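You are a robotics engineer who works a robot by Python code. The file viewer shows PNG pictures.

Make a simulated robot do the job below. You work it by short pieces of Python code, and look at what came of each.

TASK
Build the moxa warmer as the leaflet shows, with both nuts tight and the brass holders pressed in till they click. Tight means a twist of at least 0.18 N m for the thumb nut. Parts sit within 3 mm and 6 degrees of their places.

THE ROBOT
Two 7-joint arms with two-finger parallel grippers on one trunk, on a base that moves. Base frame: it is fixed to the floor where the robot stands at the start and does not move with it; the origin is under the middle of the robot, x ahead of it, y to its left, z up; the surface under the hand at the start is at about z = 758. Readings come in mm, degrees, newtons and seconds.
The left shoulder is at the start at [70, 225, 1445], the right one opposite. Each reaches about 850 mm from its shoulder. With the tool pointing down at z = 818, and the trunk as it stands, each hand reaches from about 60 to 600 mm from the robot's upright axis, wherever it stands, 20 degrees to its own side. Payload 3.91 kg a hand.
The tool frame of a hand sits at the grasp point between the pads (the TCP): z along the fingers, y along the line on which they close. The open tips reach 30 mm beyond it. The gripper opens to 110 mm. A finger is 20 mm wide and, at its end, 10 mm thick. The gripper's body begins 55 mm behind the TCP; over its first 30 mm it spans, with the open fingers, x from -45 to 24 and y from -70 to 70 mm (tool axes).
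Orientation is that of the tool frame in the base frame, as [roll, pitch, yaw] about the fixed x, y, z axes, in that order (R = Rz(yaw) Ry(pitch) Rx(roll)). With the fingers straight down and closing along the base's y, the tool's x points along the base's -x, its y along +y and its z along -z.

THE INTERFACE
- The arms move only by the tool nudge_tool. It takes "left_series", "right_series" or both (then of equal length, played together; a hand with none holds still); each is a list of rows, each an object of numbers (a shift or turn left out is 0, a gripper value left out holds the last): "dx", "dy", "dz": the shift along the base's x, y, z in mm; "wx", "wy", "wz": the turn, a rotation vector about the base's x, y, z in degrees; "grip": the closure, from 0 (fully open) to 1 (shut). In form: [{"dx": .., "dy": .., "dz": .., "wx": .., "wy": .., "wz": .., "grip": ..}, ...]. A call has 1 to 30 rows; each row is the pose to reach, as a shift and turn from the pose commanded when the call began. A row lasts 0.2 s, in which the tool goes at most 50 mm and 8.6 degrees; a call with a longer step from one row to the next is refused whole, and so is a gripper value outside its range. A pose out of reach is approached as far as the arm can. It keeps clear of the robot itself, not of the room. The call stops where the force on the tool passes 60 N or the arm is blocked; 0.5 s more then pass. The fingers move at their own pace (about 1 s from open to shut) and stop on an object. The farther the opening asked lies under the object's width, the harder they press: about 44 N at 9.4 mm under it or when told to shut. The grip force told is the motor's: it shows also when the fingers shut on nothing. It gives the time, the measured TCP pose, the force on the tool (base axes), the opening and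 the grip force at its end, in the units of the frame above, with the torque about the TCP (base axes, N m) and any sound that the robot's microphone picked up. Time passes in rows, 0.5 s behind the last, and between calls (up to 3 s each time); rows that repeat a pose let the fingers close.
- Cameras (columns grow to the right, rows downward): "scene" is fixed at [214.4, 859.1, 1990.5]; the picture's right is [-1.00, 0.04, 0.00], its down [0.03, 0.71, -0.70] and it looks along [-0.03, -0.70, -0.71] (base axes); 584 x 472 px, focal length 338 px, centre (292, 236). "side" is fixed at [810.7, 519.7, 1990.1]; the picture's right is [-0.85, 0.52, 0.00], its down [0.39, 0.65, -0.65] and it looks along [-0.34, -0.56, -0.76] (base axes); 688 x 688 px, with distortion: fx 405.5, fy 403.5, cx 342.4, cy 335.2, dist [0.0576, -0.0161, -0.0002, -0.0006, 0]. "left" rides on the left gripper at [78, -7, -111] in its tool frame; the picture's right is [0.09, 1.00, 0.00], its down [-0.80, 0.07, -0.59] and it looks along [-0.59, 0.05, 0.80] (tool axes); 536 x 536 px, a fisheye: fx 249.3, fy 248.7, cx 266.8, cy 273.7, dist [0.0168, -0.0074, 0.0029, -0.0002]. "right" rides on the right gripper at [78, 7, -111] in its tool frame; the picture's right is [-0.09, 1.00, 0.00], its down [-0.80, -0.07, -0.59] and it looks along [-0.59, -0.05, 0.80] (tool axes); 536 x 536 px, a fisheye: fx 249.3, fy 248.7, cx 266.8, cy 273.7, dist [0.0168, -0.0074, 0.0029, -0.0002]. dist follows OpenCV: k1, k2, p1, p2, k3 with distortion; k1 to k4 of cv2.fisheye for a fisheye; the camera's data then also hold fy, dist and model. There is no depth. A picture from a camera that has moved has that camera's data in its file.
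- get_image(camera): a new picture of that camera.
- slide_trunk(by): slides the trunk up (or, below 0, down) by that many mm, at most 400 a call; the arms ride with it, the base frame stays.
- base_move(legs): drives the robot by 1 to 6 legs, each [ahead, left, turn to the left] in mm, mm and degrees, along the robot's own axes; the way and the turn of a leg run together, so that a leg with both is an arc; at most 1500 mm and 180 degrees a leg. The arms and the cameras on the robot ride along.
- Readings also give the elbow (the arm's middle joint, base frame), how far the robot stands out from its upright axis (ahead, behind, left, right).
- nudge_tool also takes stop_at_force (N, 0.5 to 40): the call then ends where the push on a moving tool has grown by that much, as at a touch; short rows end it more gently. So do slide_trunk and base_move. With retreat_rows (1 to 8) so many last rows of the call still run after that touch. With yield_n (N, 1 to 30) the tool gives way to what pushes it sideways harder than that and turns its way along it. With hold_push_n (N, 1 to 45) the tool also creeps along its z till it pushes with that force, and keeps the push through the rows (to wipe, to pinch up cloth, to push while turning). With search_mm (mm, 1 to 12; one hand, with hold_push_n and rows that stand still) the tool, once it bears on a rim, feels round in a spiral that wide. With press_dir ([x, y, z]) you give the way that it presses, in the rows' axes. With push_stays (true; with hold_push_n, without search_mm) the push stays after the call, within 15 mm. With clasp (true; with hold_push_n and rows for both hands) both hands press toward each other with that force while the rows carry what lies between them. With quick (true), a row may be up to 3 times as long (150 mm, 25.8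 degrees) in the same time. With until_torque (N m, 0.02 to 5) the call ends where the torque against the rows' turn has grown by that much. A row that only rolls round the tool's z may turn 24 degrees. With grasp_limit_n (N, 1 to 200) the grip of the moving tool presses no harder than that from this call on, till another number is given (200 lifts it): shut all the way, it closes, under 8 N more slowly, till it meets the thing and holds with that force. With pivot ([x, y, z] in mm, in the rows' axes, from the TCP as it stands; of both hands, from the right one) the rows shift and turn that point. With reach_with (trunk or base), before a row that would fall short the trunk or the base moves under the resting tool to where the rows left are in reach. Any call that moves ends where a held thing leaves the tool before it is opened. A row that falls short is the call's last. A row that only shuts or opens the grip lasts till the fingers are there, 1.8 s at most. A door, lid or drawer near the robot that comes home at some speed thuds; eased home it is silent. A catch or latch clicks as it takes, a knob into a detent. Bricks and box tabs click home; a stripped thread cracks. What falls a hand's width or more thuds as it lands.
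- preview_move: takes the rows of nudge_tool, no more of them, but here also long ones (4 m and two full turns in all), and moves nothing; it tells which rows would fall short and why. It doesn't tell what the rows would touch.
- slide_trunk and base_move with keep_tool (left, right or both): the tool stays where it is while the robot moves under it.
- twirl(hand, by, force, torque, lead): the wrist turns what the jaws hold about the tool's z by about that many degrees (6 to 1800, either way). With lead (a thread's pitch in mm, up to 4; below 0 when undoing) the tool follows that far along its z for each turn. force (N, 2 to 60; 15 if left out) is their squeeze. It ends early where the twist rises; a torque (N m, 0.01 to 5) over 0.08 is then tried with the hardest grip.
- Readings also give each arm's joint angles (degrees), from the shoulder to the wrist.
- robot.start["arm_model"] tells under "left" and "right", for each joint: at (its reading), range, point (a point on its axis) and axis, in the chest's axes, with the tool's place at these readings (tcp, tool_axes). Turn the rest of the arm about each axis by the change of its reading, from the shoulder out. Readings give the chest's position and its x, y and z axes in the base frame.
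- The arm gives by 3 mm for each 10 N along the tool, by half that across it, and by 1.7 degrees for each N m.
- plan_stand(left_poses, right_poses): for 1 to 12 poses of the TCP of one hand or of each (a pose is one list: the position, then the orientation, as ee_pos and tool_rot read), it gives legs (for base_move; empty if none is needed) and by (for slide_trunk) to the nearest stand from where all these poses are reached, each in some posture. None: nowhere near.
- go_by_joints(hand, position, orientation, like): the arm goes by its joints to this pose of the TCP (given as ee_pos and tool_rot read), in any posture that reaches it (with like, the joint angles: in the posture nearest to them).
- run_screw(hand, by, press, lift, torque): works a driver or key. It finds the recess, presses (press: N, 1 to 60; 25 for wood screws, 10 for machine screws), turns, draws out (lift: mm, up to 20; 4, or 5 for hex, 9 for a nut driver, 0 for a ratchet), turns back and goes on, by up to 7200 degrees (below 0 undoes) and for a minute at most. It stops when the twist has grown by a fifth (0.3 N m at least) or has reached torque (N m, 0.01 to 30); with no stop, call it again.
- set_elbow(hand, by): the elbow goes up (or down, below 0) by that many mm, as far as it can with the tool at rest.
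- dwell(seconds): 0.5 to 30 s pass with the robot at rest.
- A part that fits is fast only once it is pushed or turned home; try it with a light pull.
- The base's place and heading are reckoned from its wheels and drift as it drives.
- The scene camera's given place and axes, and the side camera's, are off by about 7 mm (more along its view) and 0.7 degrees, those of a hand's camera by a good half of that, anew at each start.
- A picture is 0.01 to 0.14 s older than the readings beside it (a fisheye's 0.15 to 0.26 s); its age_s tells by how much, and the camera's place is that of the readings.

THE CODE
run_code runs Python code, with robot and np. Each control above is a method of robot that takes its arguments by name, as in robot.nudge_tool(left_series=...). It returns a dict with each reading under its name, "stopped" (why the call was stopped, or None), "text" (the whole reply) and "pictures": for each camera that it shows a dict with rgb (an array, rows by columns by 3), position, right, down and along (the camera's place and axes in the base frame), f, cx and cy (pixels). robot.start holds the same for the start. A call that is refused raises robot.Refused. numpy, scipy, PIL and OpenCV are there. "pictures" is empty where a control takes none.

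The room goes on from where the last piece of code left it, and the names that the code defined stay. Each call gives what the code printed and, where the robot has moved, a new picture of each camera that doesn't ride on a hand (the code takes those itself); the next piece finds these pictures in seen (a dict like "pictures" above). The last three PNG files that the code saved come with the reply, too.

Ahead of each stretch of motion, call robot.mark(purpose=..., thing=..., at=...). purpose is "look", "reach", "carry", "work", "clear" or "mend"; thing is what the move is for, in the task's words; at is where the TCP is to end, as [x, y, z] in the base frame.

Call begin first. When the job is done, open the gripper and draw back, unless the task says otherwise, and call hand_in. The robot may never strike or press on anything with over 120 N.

Request:
begin()

```text
The code runs in /workdir/runs/start0.
time: 0.0
left_ee_pos: [502.3, 305.4, 1103.9]
left_tool_rot: [-180.0, -0.1, -179.9]
left_wrist_force: [-0.7, 1.2, 0.1]
left_wrist_torque: [-0.02, 0.02, 0.01]
left_finger_gap: 110.1
left_finger_force: 0.0
left_joint angles: [77.6, 54.1, -86.0, 88.5, -83.6, -7.1, 123.8]
left_elbow: [257.4, 457.0, 1403.9]
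right_ee_pos: [425.2, -125.2, 1014.9]
right_tool_rot: [-179.8, -0.2, -180.0]
right_wrist_force: [0.5, 0.4, -0.2]
right_wrist_torque: [0.0, -0.01, 0.01]
right_finger_gap: 110.0
right_finger_force: 0.0
right_joint angles: [-2.4, -4.4, -8.6, 104.5, -20.5, -103.4, 28.5]
right_elbow: [79.0, -199.2, 1144.9]
trunk travel left (down, up): [-940.0, 0.0]
robot x, y, heading: [-5.6, 0.3, -0.0]
stands out: [562.0, 265.0, 527.0, 282.0]
chest position: [5.1, 2.1, 1444.5]
chest axes: [[1.0, 0.0, -0.0036], [0.0, 1.0, -0.0012], [0.0036, 0.0012, 1.0]]
at 0 s; pictures: scene, side
```

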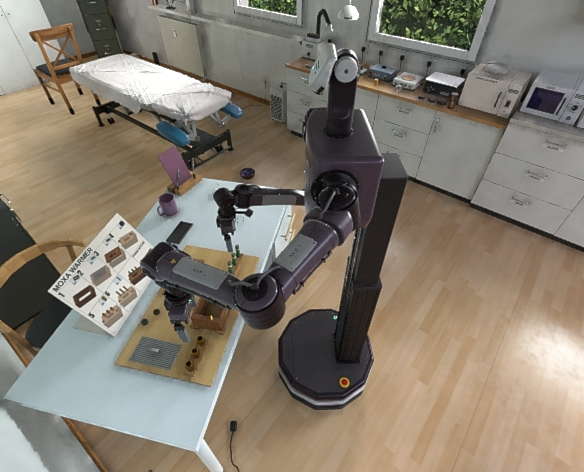

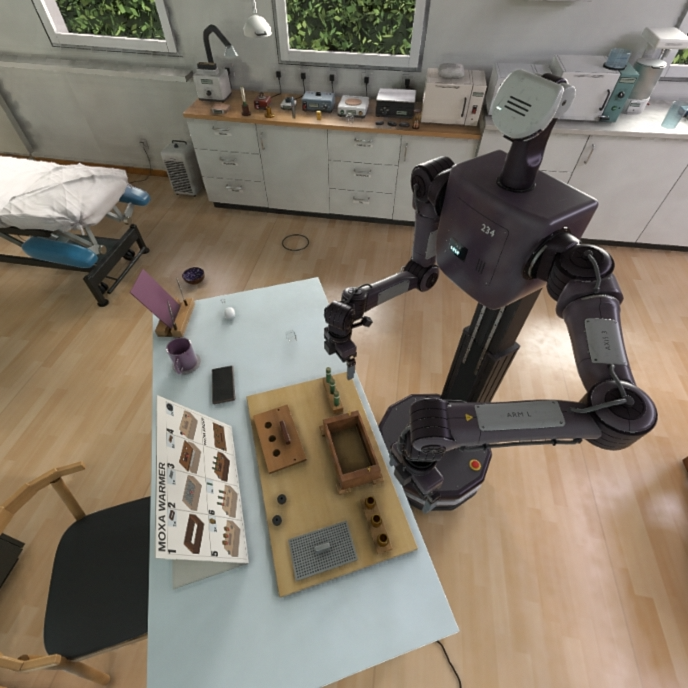

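```python
from PIL import Image
import cv2, os
print(robot.start.keys())
print(robot.start['arm_model'])
P={}
for c in ['left','right','side','scene']:
    r=robot.get_image(camera=c)
    P[c]=r['pictures'][c]
    print(c,{k:v for k,v in P[c].items() if k!='rgb'})
def save(p,name,box=None,s=2):
    im=Image.fromarray(p['rgb'] if isinstance(p,dict) else p)
    if box: im=im.crop(box)
    im=im.resize((int(im.width*s),int(im.height*s)),Image.LANCZOS)
    im.save(name)
save(P['left'],'l.png');save(P['right'],'r.png');save(P['side'],'s.png',(140,350,440,610),4)
print(os.getcwd())
```

```text
dict_keys(['stopped', 'text', 'time', 'left_ee_pos', 'left_tool_rot', 'left_wrist_force', 'left_wrist_torque', 'left_finger_gap', 'left_finger_force', 'left_joint angles', 'left_elbow', 'right_ee_pos', 'right_tool_rot', 'right_wrist_force', 'right_wrist_torque', 'right_finger_gap', 'right_finger_force', 'right_joint angles', 'right_elbow', 'trunk travel left (down, up)', 'robot x, y, heading', 'stands out', 'chest position', 'chest axes', 'pictures', 'arm_model'])
{'left': {'at': [77.6, 54.11, -85.97, 88.5, -83.65, -7.13, 123.76], 'range': [[-66.0, 170.0], [-23.0, 147.0], [-147.0, 147.0], [2.0, 144.0], [-84.0, 84.0], [-115.0, 115.0], [-172.0, 172.0]], 'point': [[64.8, 153.2, 0.6], [64.8, 223.2, 0.7], [116.4, 296.2, -10.4], [252.8, 454.6, -38.2], [497.4, 310.6, -70.8], [492.6, 302.9, -145.3], [492.9, 303.0, -200.3]], 'axis': [[0.0, -1.0, -0.0012], [0.2113, -0.0012, 0.9774], [-0.573, -0.8103, 0.1229], [-0.1552, -0.0399, -0.9871], [-0.5518, -0.8253, 0.1201], [-0.8315, 0.5554, -0.0038], [-0.0054, -0.0012, 1.0]], 'slides': [False, False, False, False, False, False, False], 'tcp': [493.6, 303.2, -335.3], 'tool_axes': [[-1.0, -0.0003, -0.0054], [-0.0003, 1.0, 0.0012], [0.0054, 0.0012, -1.0]]},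 'right': {'at': [-2.38, -4.36, -8.65, 104.45, -20.53, -103.43, 28.49], 'range': [[-66.0, 170.0], [-23.0, 147.0], [-147.0, 147.0], [2.0, 144.0], [-84.0, 84.0], [-115.0, 115.0], [-172.0, 172.0]], 'point': [[64.8, -156.8, 0.2], [64.8, -226.8, 0.2], [61.4, -219.8, -89.5], [73.2, -200.6, -299.3], [352.9, -162.5, -254.9], [416.9, -127.7, -237.1], [417.2, -127.6, -292.1]], 'axis': [[0.0, -1.0, -0.0012], [-0.9993, -0.0001, 0.0379], [-0.0378, 0.0773, -0.9963], [0.1474, -0.9857, -0.082], [0.2101, 0.1122, -0.9712], [0.477, -0.8789, 0.0016], [0.0061, 0.0015, -1.0]], 'slides': [False, False, False, False, False, False, False], 'tcp': [418.1, -127.4, -427.1], 'tool_axes': [[-1.0, 0.0, -0.0061], [0.0, 1.0, 0.0015], [0.0061, 0.0015, -1.0]]}}
left {'position': array([ 425.1,  300.4, 1216.3]), 'right': array([-8.800e-02,  9.961e-01, -2.000e-04]), 'down': array([0.8018, 0.0709, 0.5933]), 'along': array([ 0.5911,  0.0521, -0.805 ]), 'f': 249.3, 'cx': 266.8, 'cy': 273.7, 'fy': 248.7, 'dist': array([ 0.0168, -0.0074,  0.0029, -0.0002]), 'model': 'fisheye', 'age_s': 0.178}
right {'position': array([ 347. , -116.5, 1125.8]), 'right': array([8.640e-02, 9.962e-01, 2.000e-04]), 'down': array([ 0.8011, -0.0696,  0.5944]), 'along': array([ 0.5923, -0.0512, -0.8042]), 'f': 249.3, 'cx': 266.8, 'cy': 273.7, 'fy': 248.7, 'dist': array([ 0.0168, -0.0074,  0.0029, -0.0002]), 'model': 'fisheye', 'age_s': 0.213}
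side {'position': array([ 810.7,  519.7, 1990.1]), 'right': array([-0.8533,  0.5214,  0.    ]), 'down': array([ 0.3949,  0.6464, -0.6529]), 'along': array([-0.3404, -0.5571, -0.7575]), 'f': 405.5, 'cx': 342.4, 'cy': 335.2, 'fy': 403.5, 'dist': array([ 0.0576, -0.0161, -0.0002, -0.0006,  0.    ]), 'model': 'radial', 'age_s': 0.056}
scene {'position': array([ 214.4,  859.1, 1990.5]), 'right': array([-0.9994,  0.0358,  0.    ]), 'down': array([ 0.0254,  0.709 , -0.7047]), 'along': array([-0.0252, -0.7043, -0.7095]), 'f': 337.9, 'cx': 292.0, 'cy': 236.0, 'age_s': 0.081}
/workdir/runs/start0
at 0 s; pictures: l.png, r.png, s.png
```

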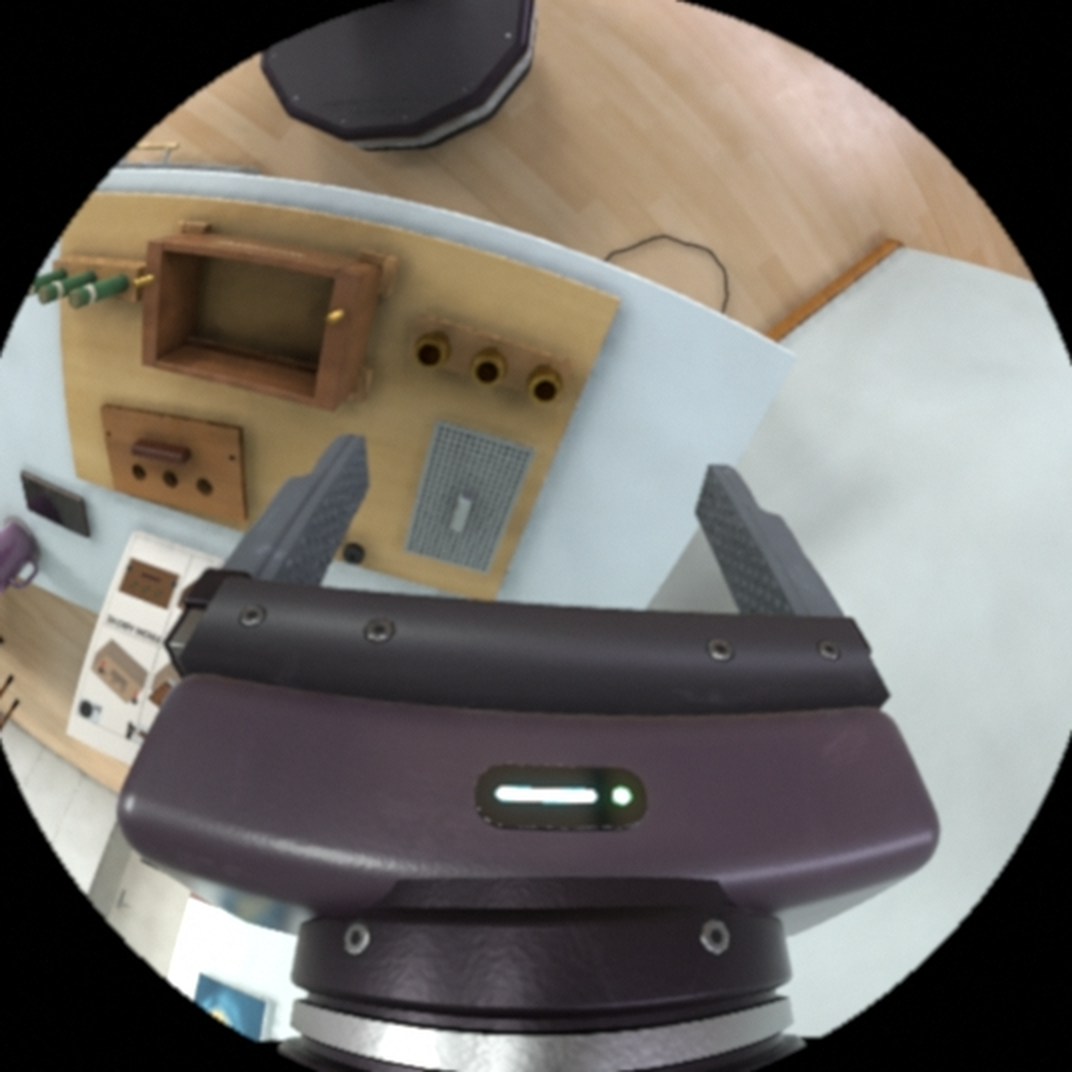

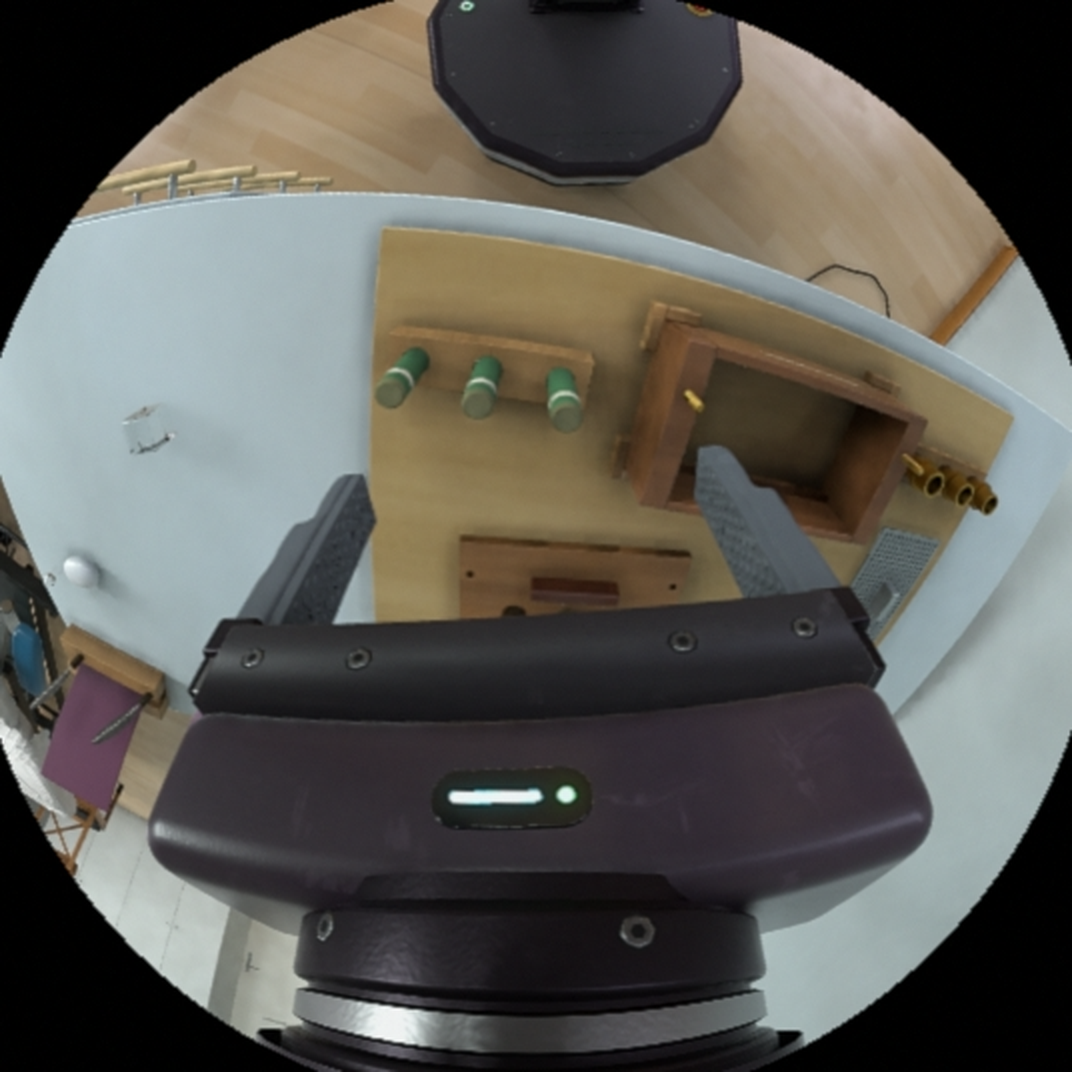

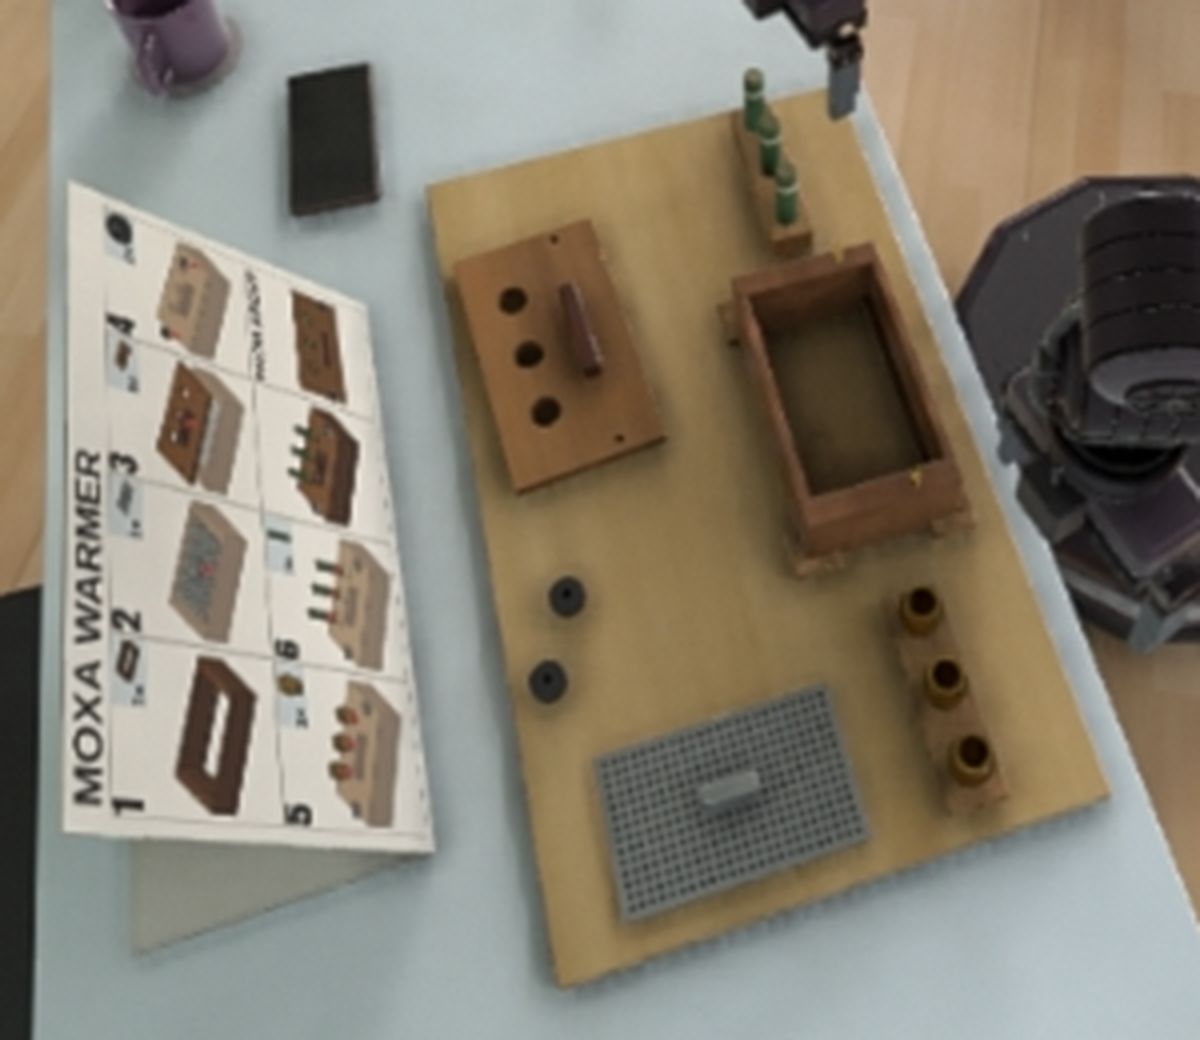

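```python
def avg(c,n=8):
    acc=None
    for i in range(n):
        p=robot.get_image(camera=c)['pictures'][c]
        acc=p['rgb'].astype(float) if acc is None else acc+p['rgb']
    q=dict(p); q['rgb']=np.clip(acc/n+.5,0,255).astype(np.uint8); return q
def proj(p,X):
    X=np.asarray(X,float); d=X-p['position']
    x=d@p['right'];y=d@p['down'];z=d@p['along']
    m=p.get('model')
    fy=p.get('fy',p['f'])
    if m=='fisheye':
        r=np.hypot(x,y)+1e-12; th=np.arctan2(r,z);k=p['dist']
        td=th*(1+k[0]*th**2+k[1]*th**4+k[2]*th**6+k[3]*th**8)
        u=td*x/r;v=td*y/r
    else:
        a=x/z;b=y/z
        if m=='radial':
            k1,k2,p1,p2,k3=p['dist'];r2=a*a+b*b
            s=1+k1*r2+k2*r2**2+k3*r2**3
            u=a*s+2*p1*a*b+p2*(r2+2*a*a);v=b*s+p1*(r2+2*b*b)+2*p2*a*b
        else: u,v=a,b
    return np.stack([p['cx']+p['f']*u,p['cy']+fy*v],-1)
def ray(p,uv):
    uv=np.asarray(uv,float);fy=p.get('fy',p['f'])
    u=(uv[0]-p['cx'])/p['f'];v=(uv[1]-p['cy'])/fy
    m=p.get('model')
    if m=='fisheye':
        td=np.hypot(u,v)+1e-12;th=td;k=p['dist']
        for i in range(20): th=td/(1+k[0]*th**2+k[1]*th**4+k[2]*th**6+k[3]*th**8)
        c=np.array([np.sin(th)*u/td,np.sin(th)*v/td,np.cos(th)])
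    elif m=='radial':
        a,b=cv2.undistortPoints(np.array([[[u,v]]]),np.eye(3),np.array(p['dist']))[0,0]; c=np.array([a,b,1])
    else: c=np.array([u,v,1])
    d=c[0]*p['right']+c[1]*p['down']+c[2]*p['along']
    return d/np.linalg.norm(d)
def onz(p,uv,z):
    d=ray(p,uv);return p['position']+d*(z-p['position'][2])/d[2]
def tri(obs):
    A=np.zeros((3,3));b=np.zeros(3)
    for p,uv in obs:
        d=ray(p,uv);M=np.eye(3)-np.outer(d,d);A+=M;b+=M@p['position']
    X=np.linalg.solve(A,b)
    return X,[np.round(proj(p,X)-uv,1) for p,uv in obs]
np.set_printoptions(precision=2,suppress=True,linewidth=160)
t0=robot.get_image(camera='side'); print(t0['text'])
A0={c:avg(c,6) for c in ['side','scene','left','right']}
print(robot.get_image(camera='side')['text'])
def rect(p,q,W=1400,H=900):
    M=cv2.getPerspectiveTransform(np.float32(q),np.float32([[0,0],[W,0],[W,H],[0,H]]))
    return cv2.warpPerspective(p['rgb'],M,(W,H),flags=cv2.INTER_LANCZOS4)
q=[[140+63/4-.5,350+831/4-.5],[140+68/4-.5,350+181/4-.5],[140+366/4-.5,350+304/4-.5],[140+434/4-.5,350+853/4-.5]]
Image.fromarray(rect(A0['side'],q)).save('a.png')
Image.fromarray(rect(A0['scene'],[[47,290],[117,213],[160,254],[116,337]])).save('b.png')
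```

```text
taken
taken
at 0 s; pictures: a.png, b.png
```

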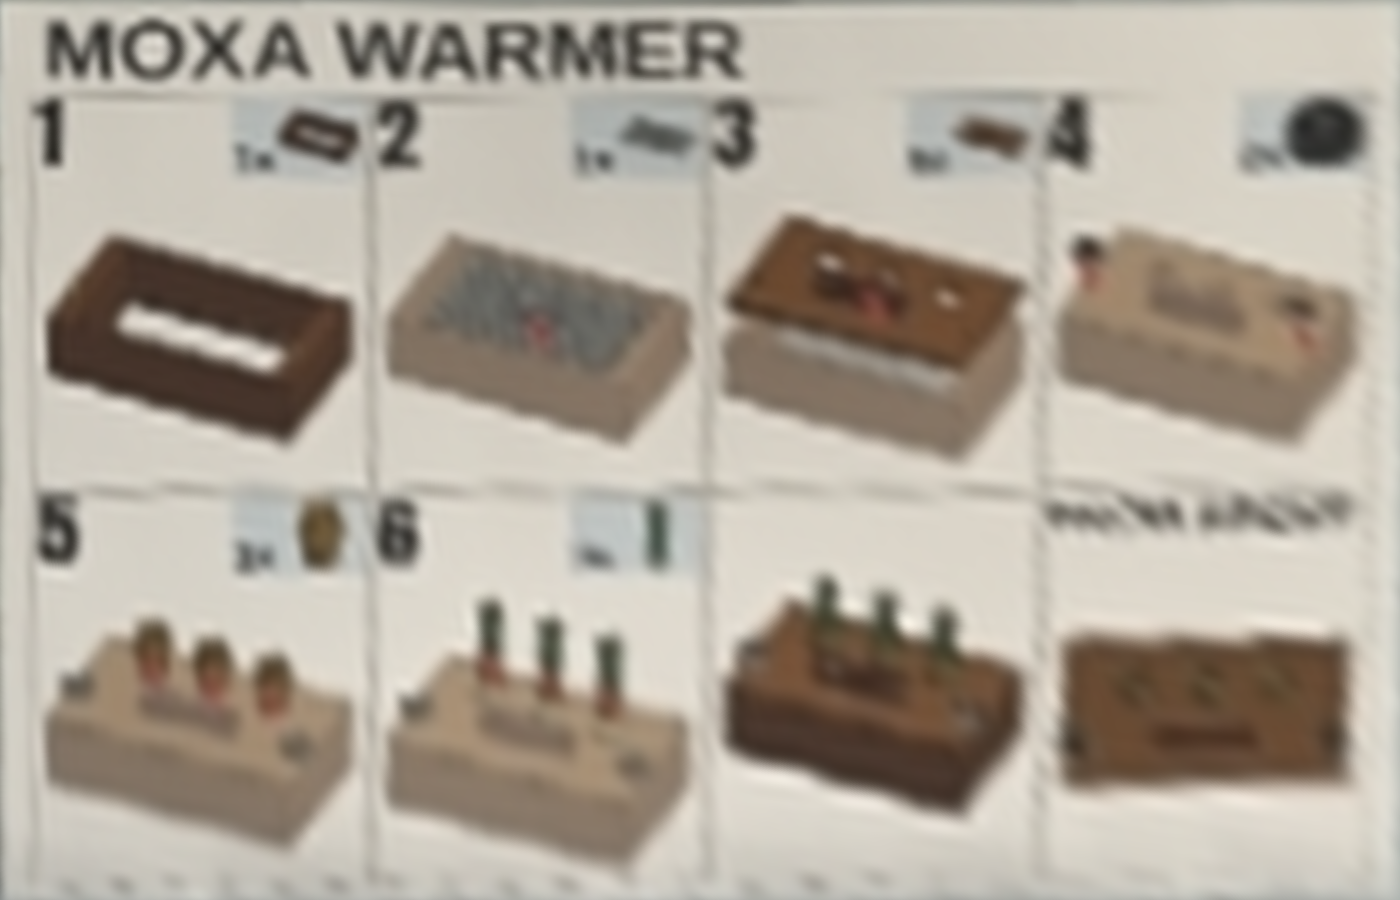

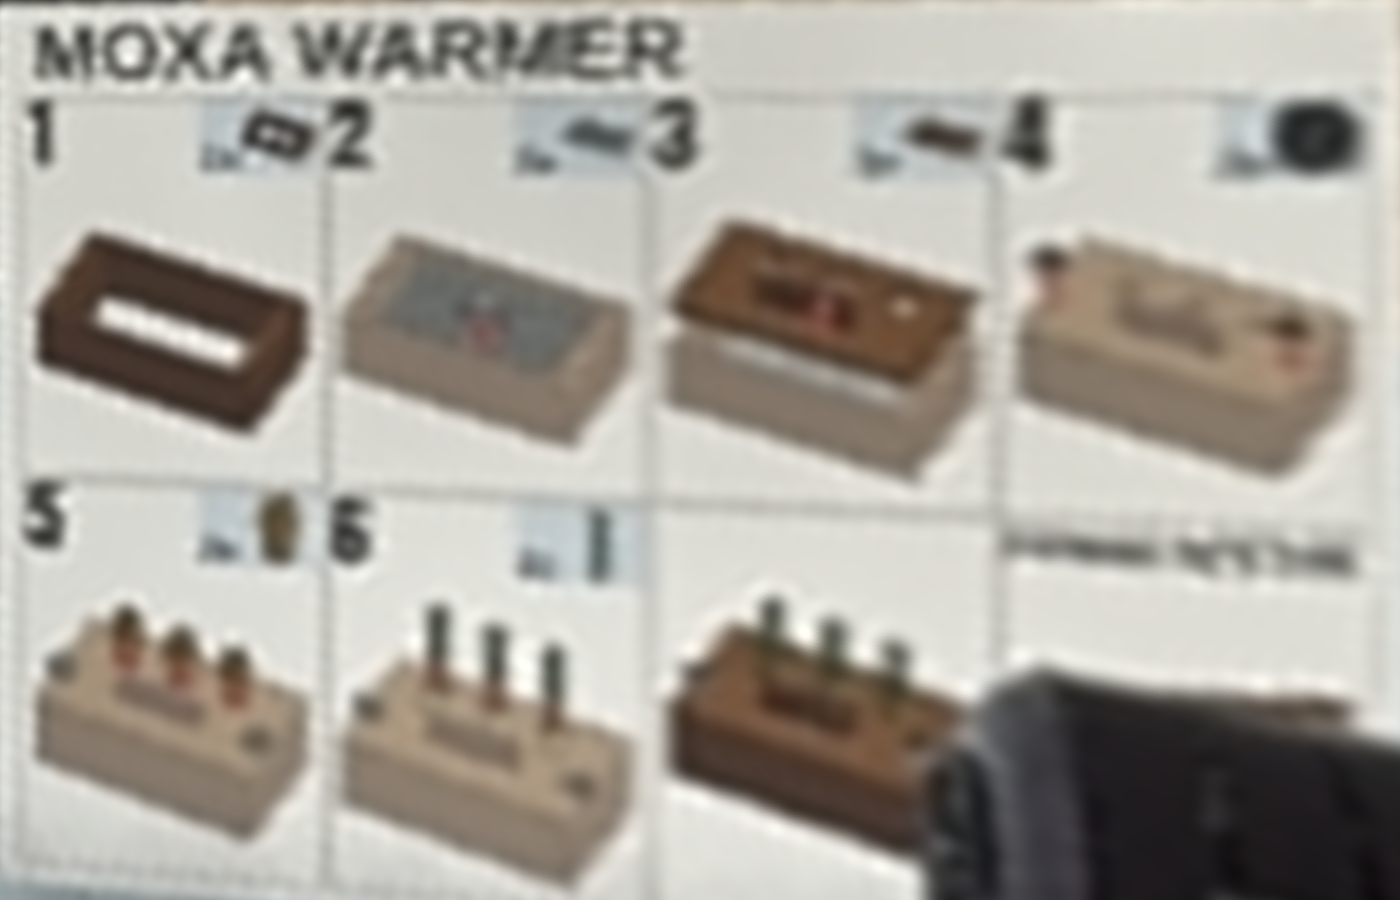

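```python
from PIL import ImageDraw
def crop(p,name,box,s=6,grid=10,gamma=0.8,pts=None):
    a=p['rgb'][box[1]:box[3],box[0]:box[2]]
    a=(255*(a/255.)**gamma).astype(np.uint8)
    im=Image.fromarray(a).resize((a.shape[1]*s,a.shape[0]*s),Image.BICUBIC)
    d=ImageDraw.Draw(im)
    for x in range(box[0],box[2]):
        if x%grid==0:
            X=(x-box[0]+.5)*s; d.line([X,0,X,8],fill=(255,0,0)); d.text((X+2,8),str(x),fill=(255,0,0))
            for y in range(box[1],box[3]):
                if y%grid==0:
                    Y=(y-box[1]+.5)*s; d.rectangle([X-.5,Y-.5,X+.5,Y+.5],fill=(0,255,255))
    for y in range(box[1],box[3]):
        if y%grid==0:
            Y=(y-box[1]+.5)*s; d.line([0,Y,8,Y],fill=(255,0,0)); d.text((10,Y-5),str(y),fill=(255,0,0))
    if pts is not None:
        for poly in pts:
            poly=np.atleast_2d(poly)
            uv=(proj(p,poly)-box[:2]+.5)*s
            if len(uv)==1:
                X,Y=uv[0]; d.line([X-4,Y,X+4,Y],fill=(255,0,255)); d.line([X,Y-4,X,Y+4],fill=(255,0,255))
            else: d.line([tuple(t) for t in uv],fill=(255,0,255))
    im.save(name)
crop(A0['left'],'a.png',(10,95,220,280),6)
crop(A0['right'],'b.png',(300,140,510,330),6)
crop(A0['side'],'c.png',(245,360,405,505),8)
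```

```text
at 0 s; pictures: a.png, b.png, c.png
```

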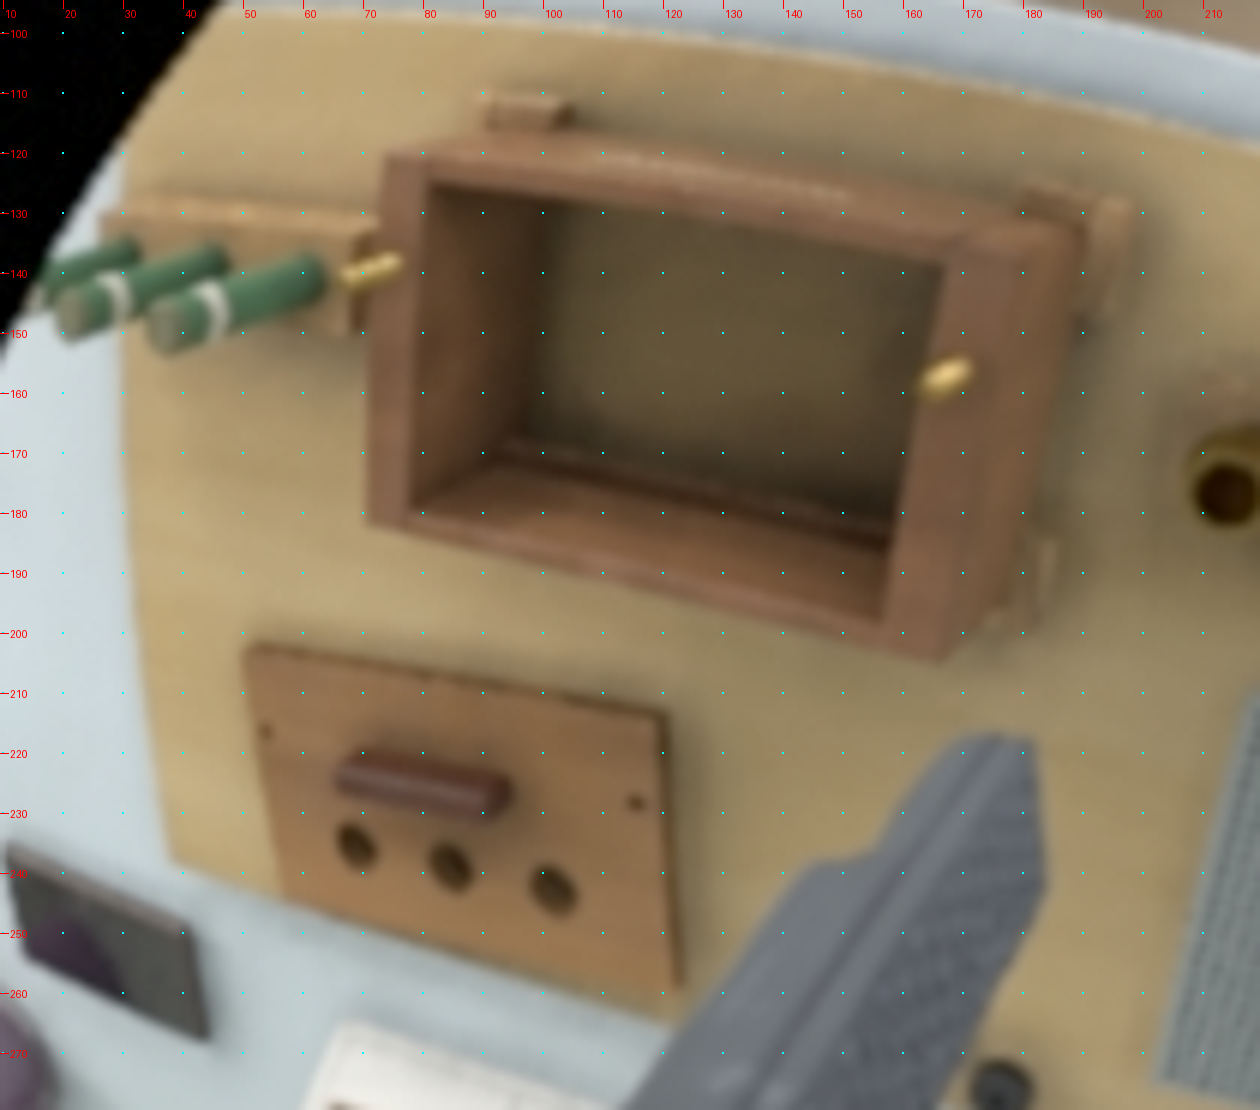

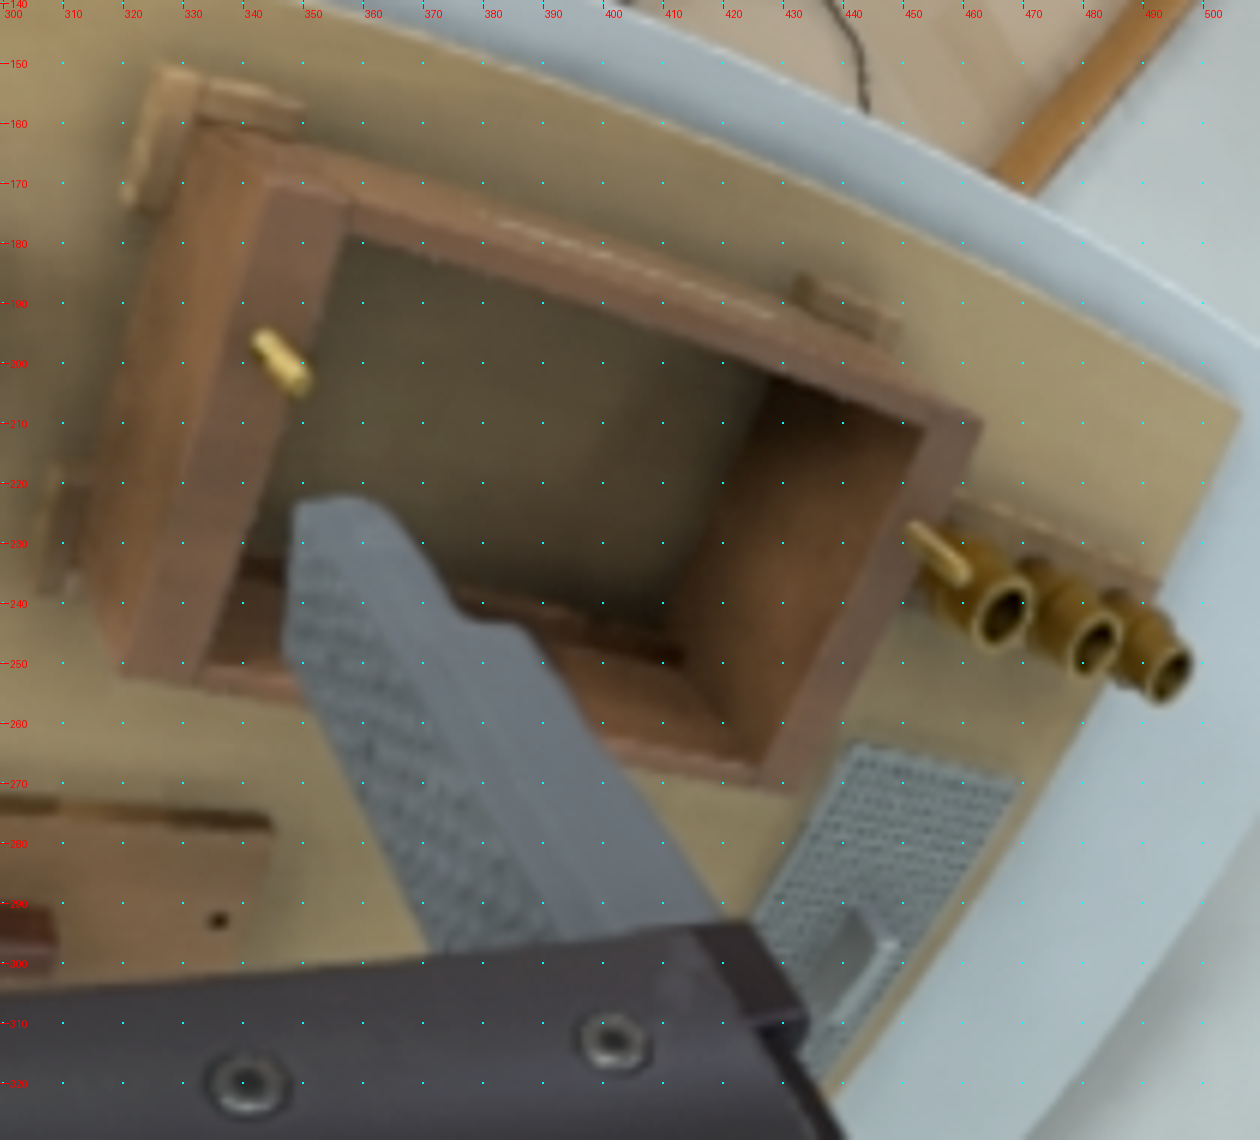

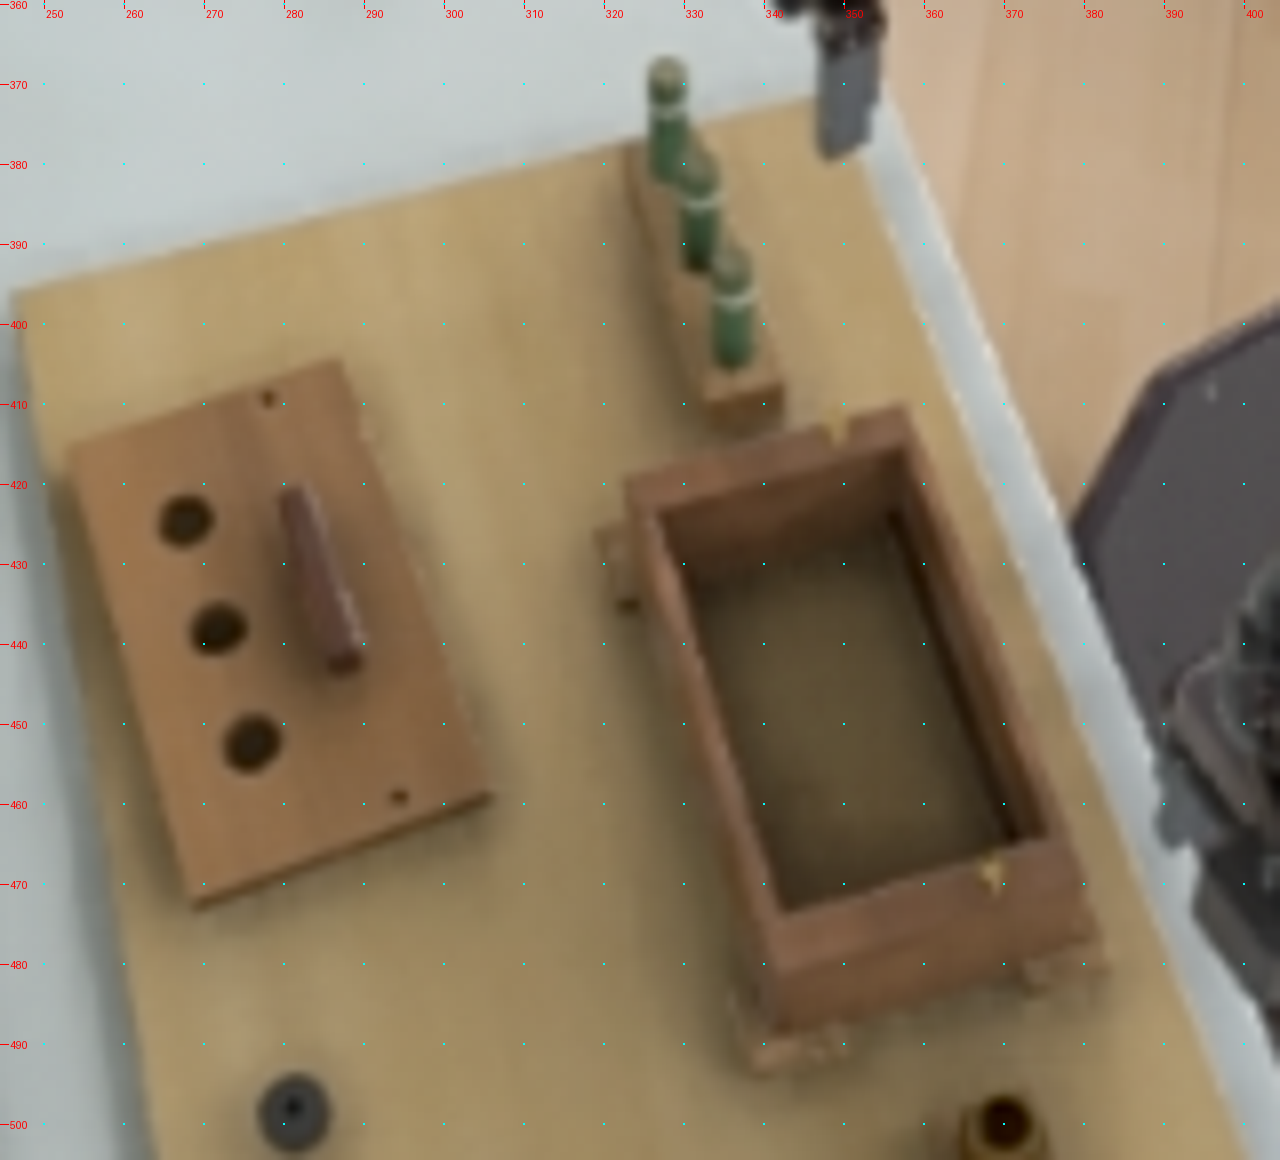

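```python
crop(A0['left'],'a.png',(165,135,325,305),7)
crop(A0['right'],'b.png',(175,105,355,315),6)
crop(A0['side'],'c.png',(260,480,425,605),8)
```

```text
at 0 s; pictures: a.png, b.png, c.png
```

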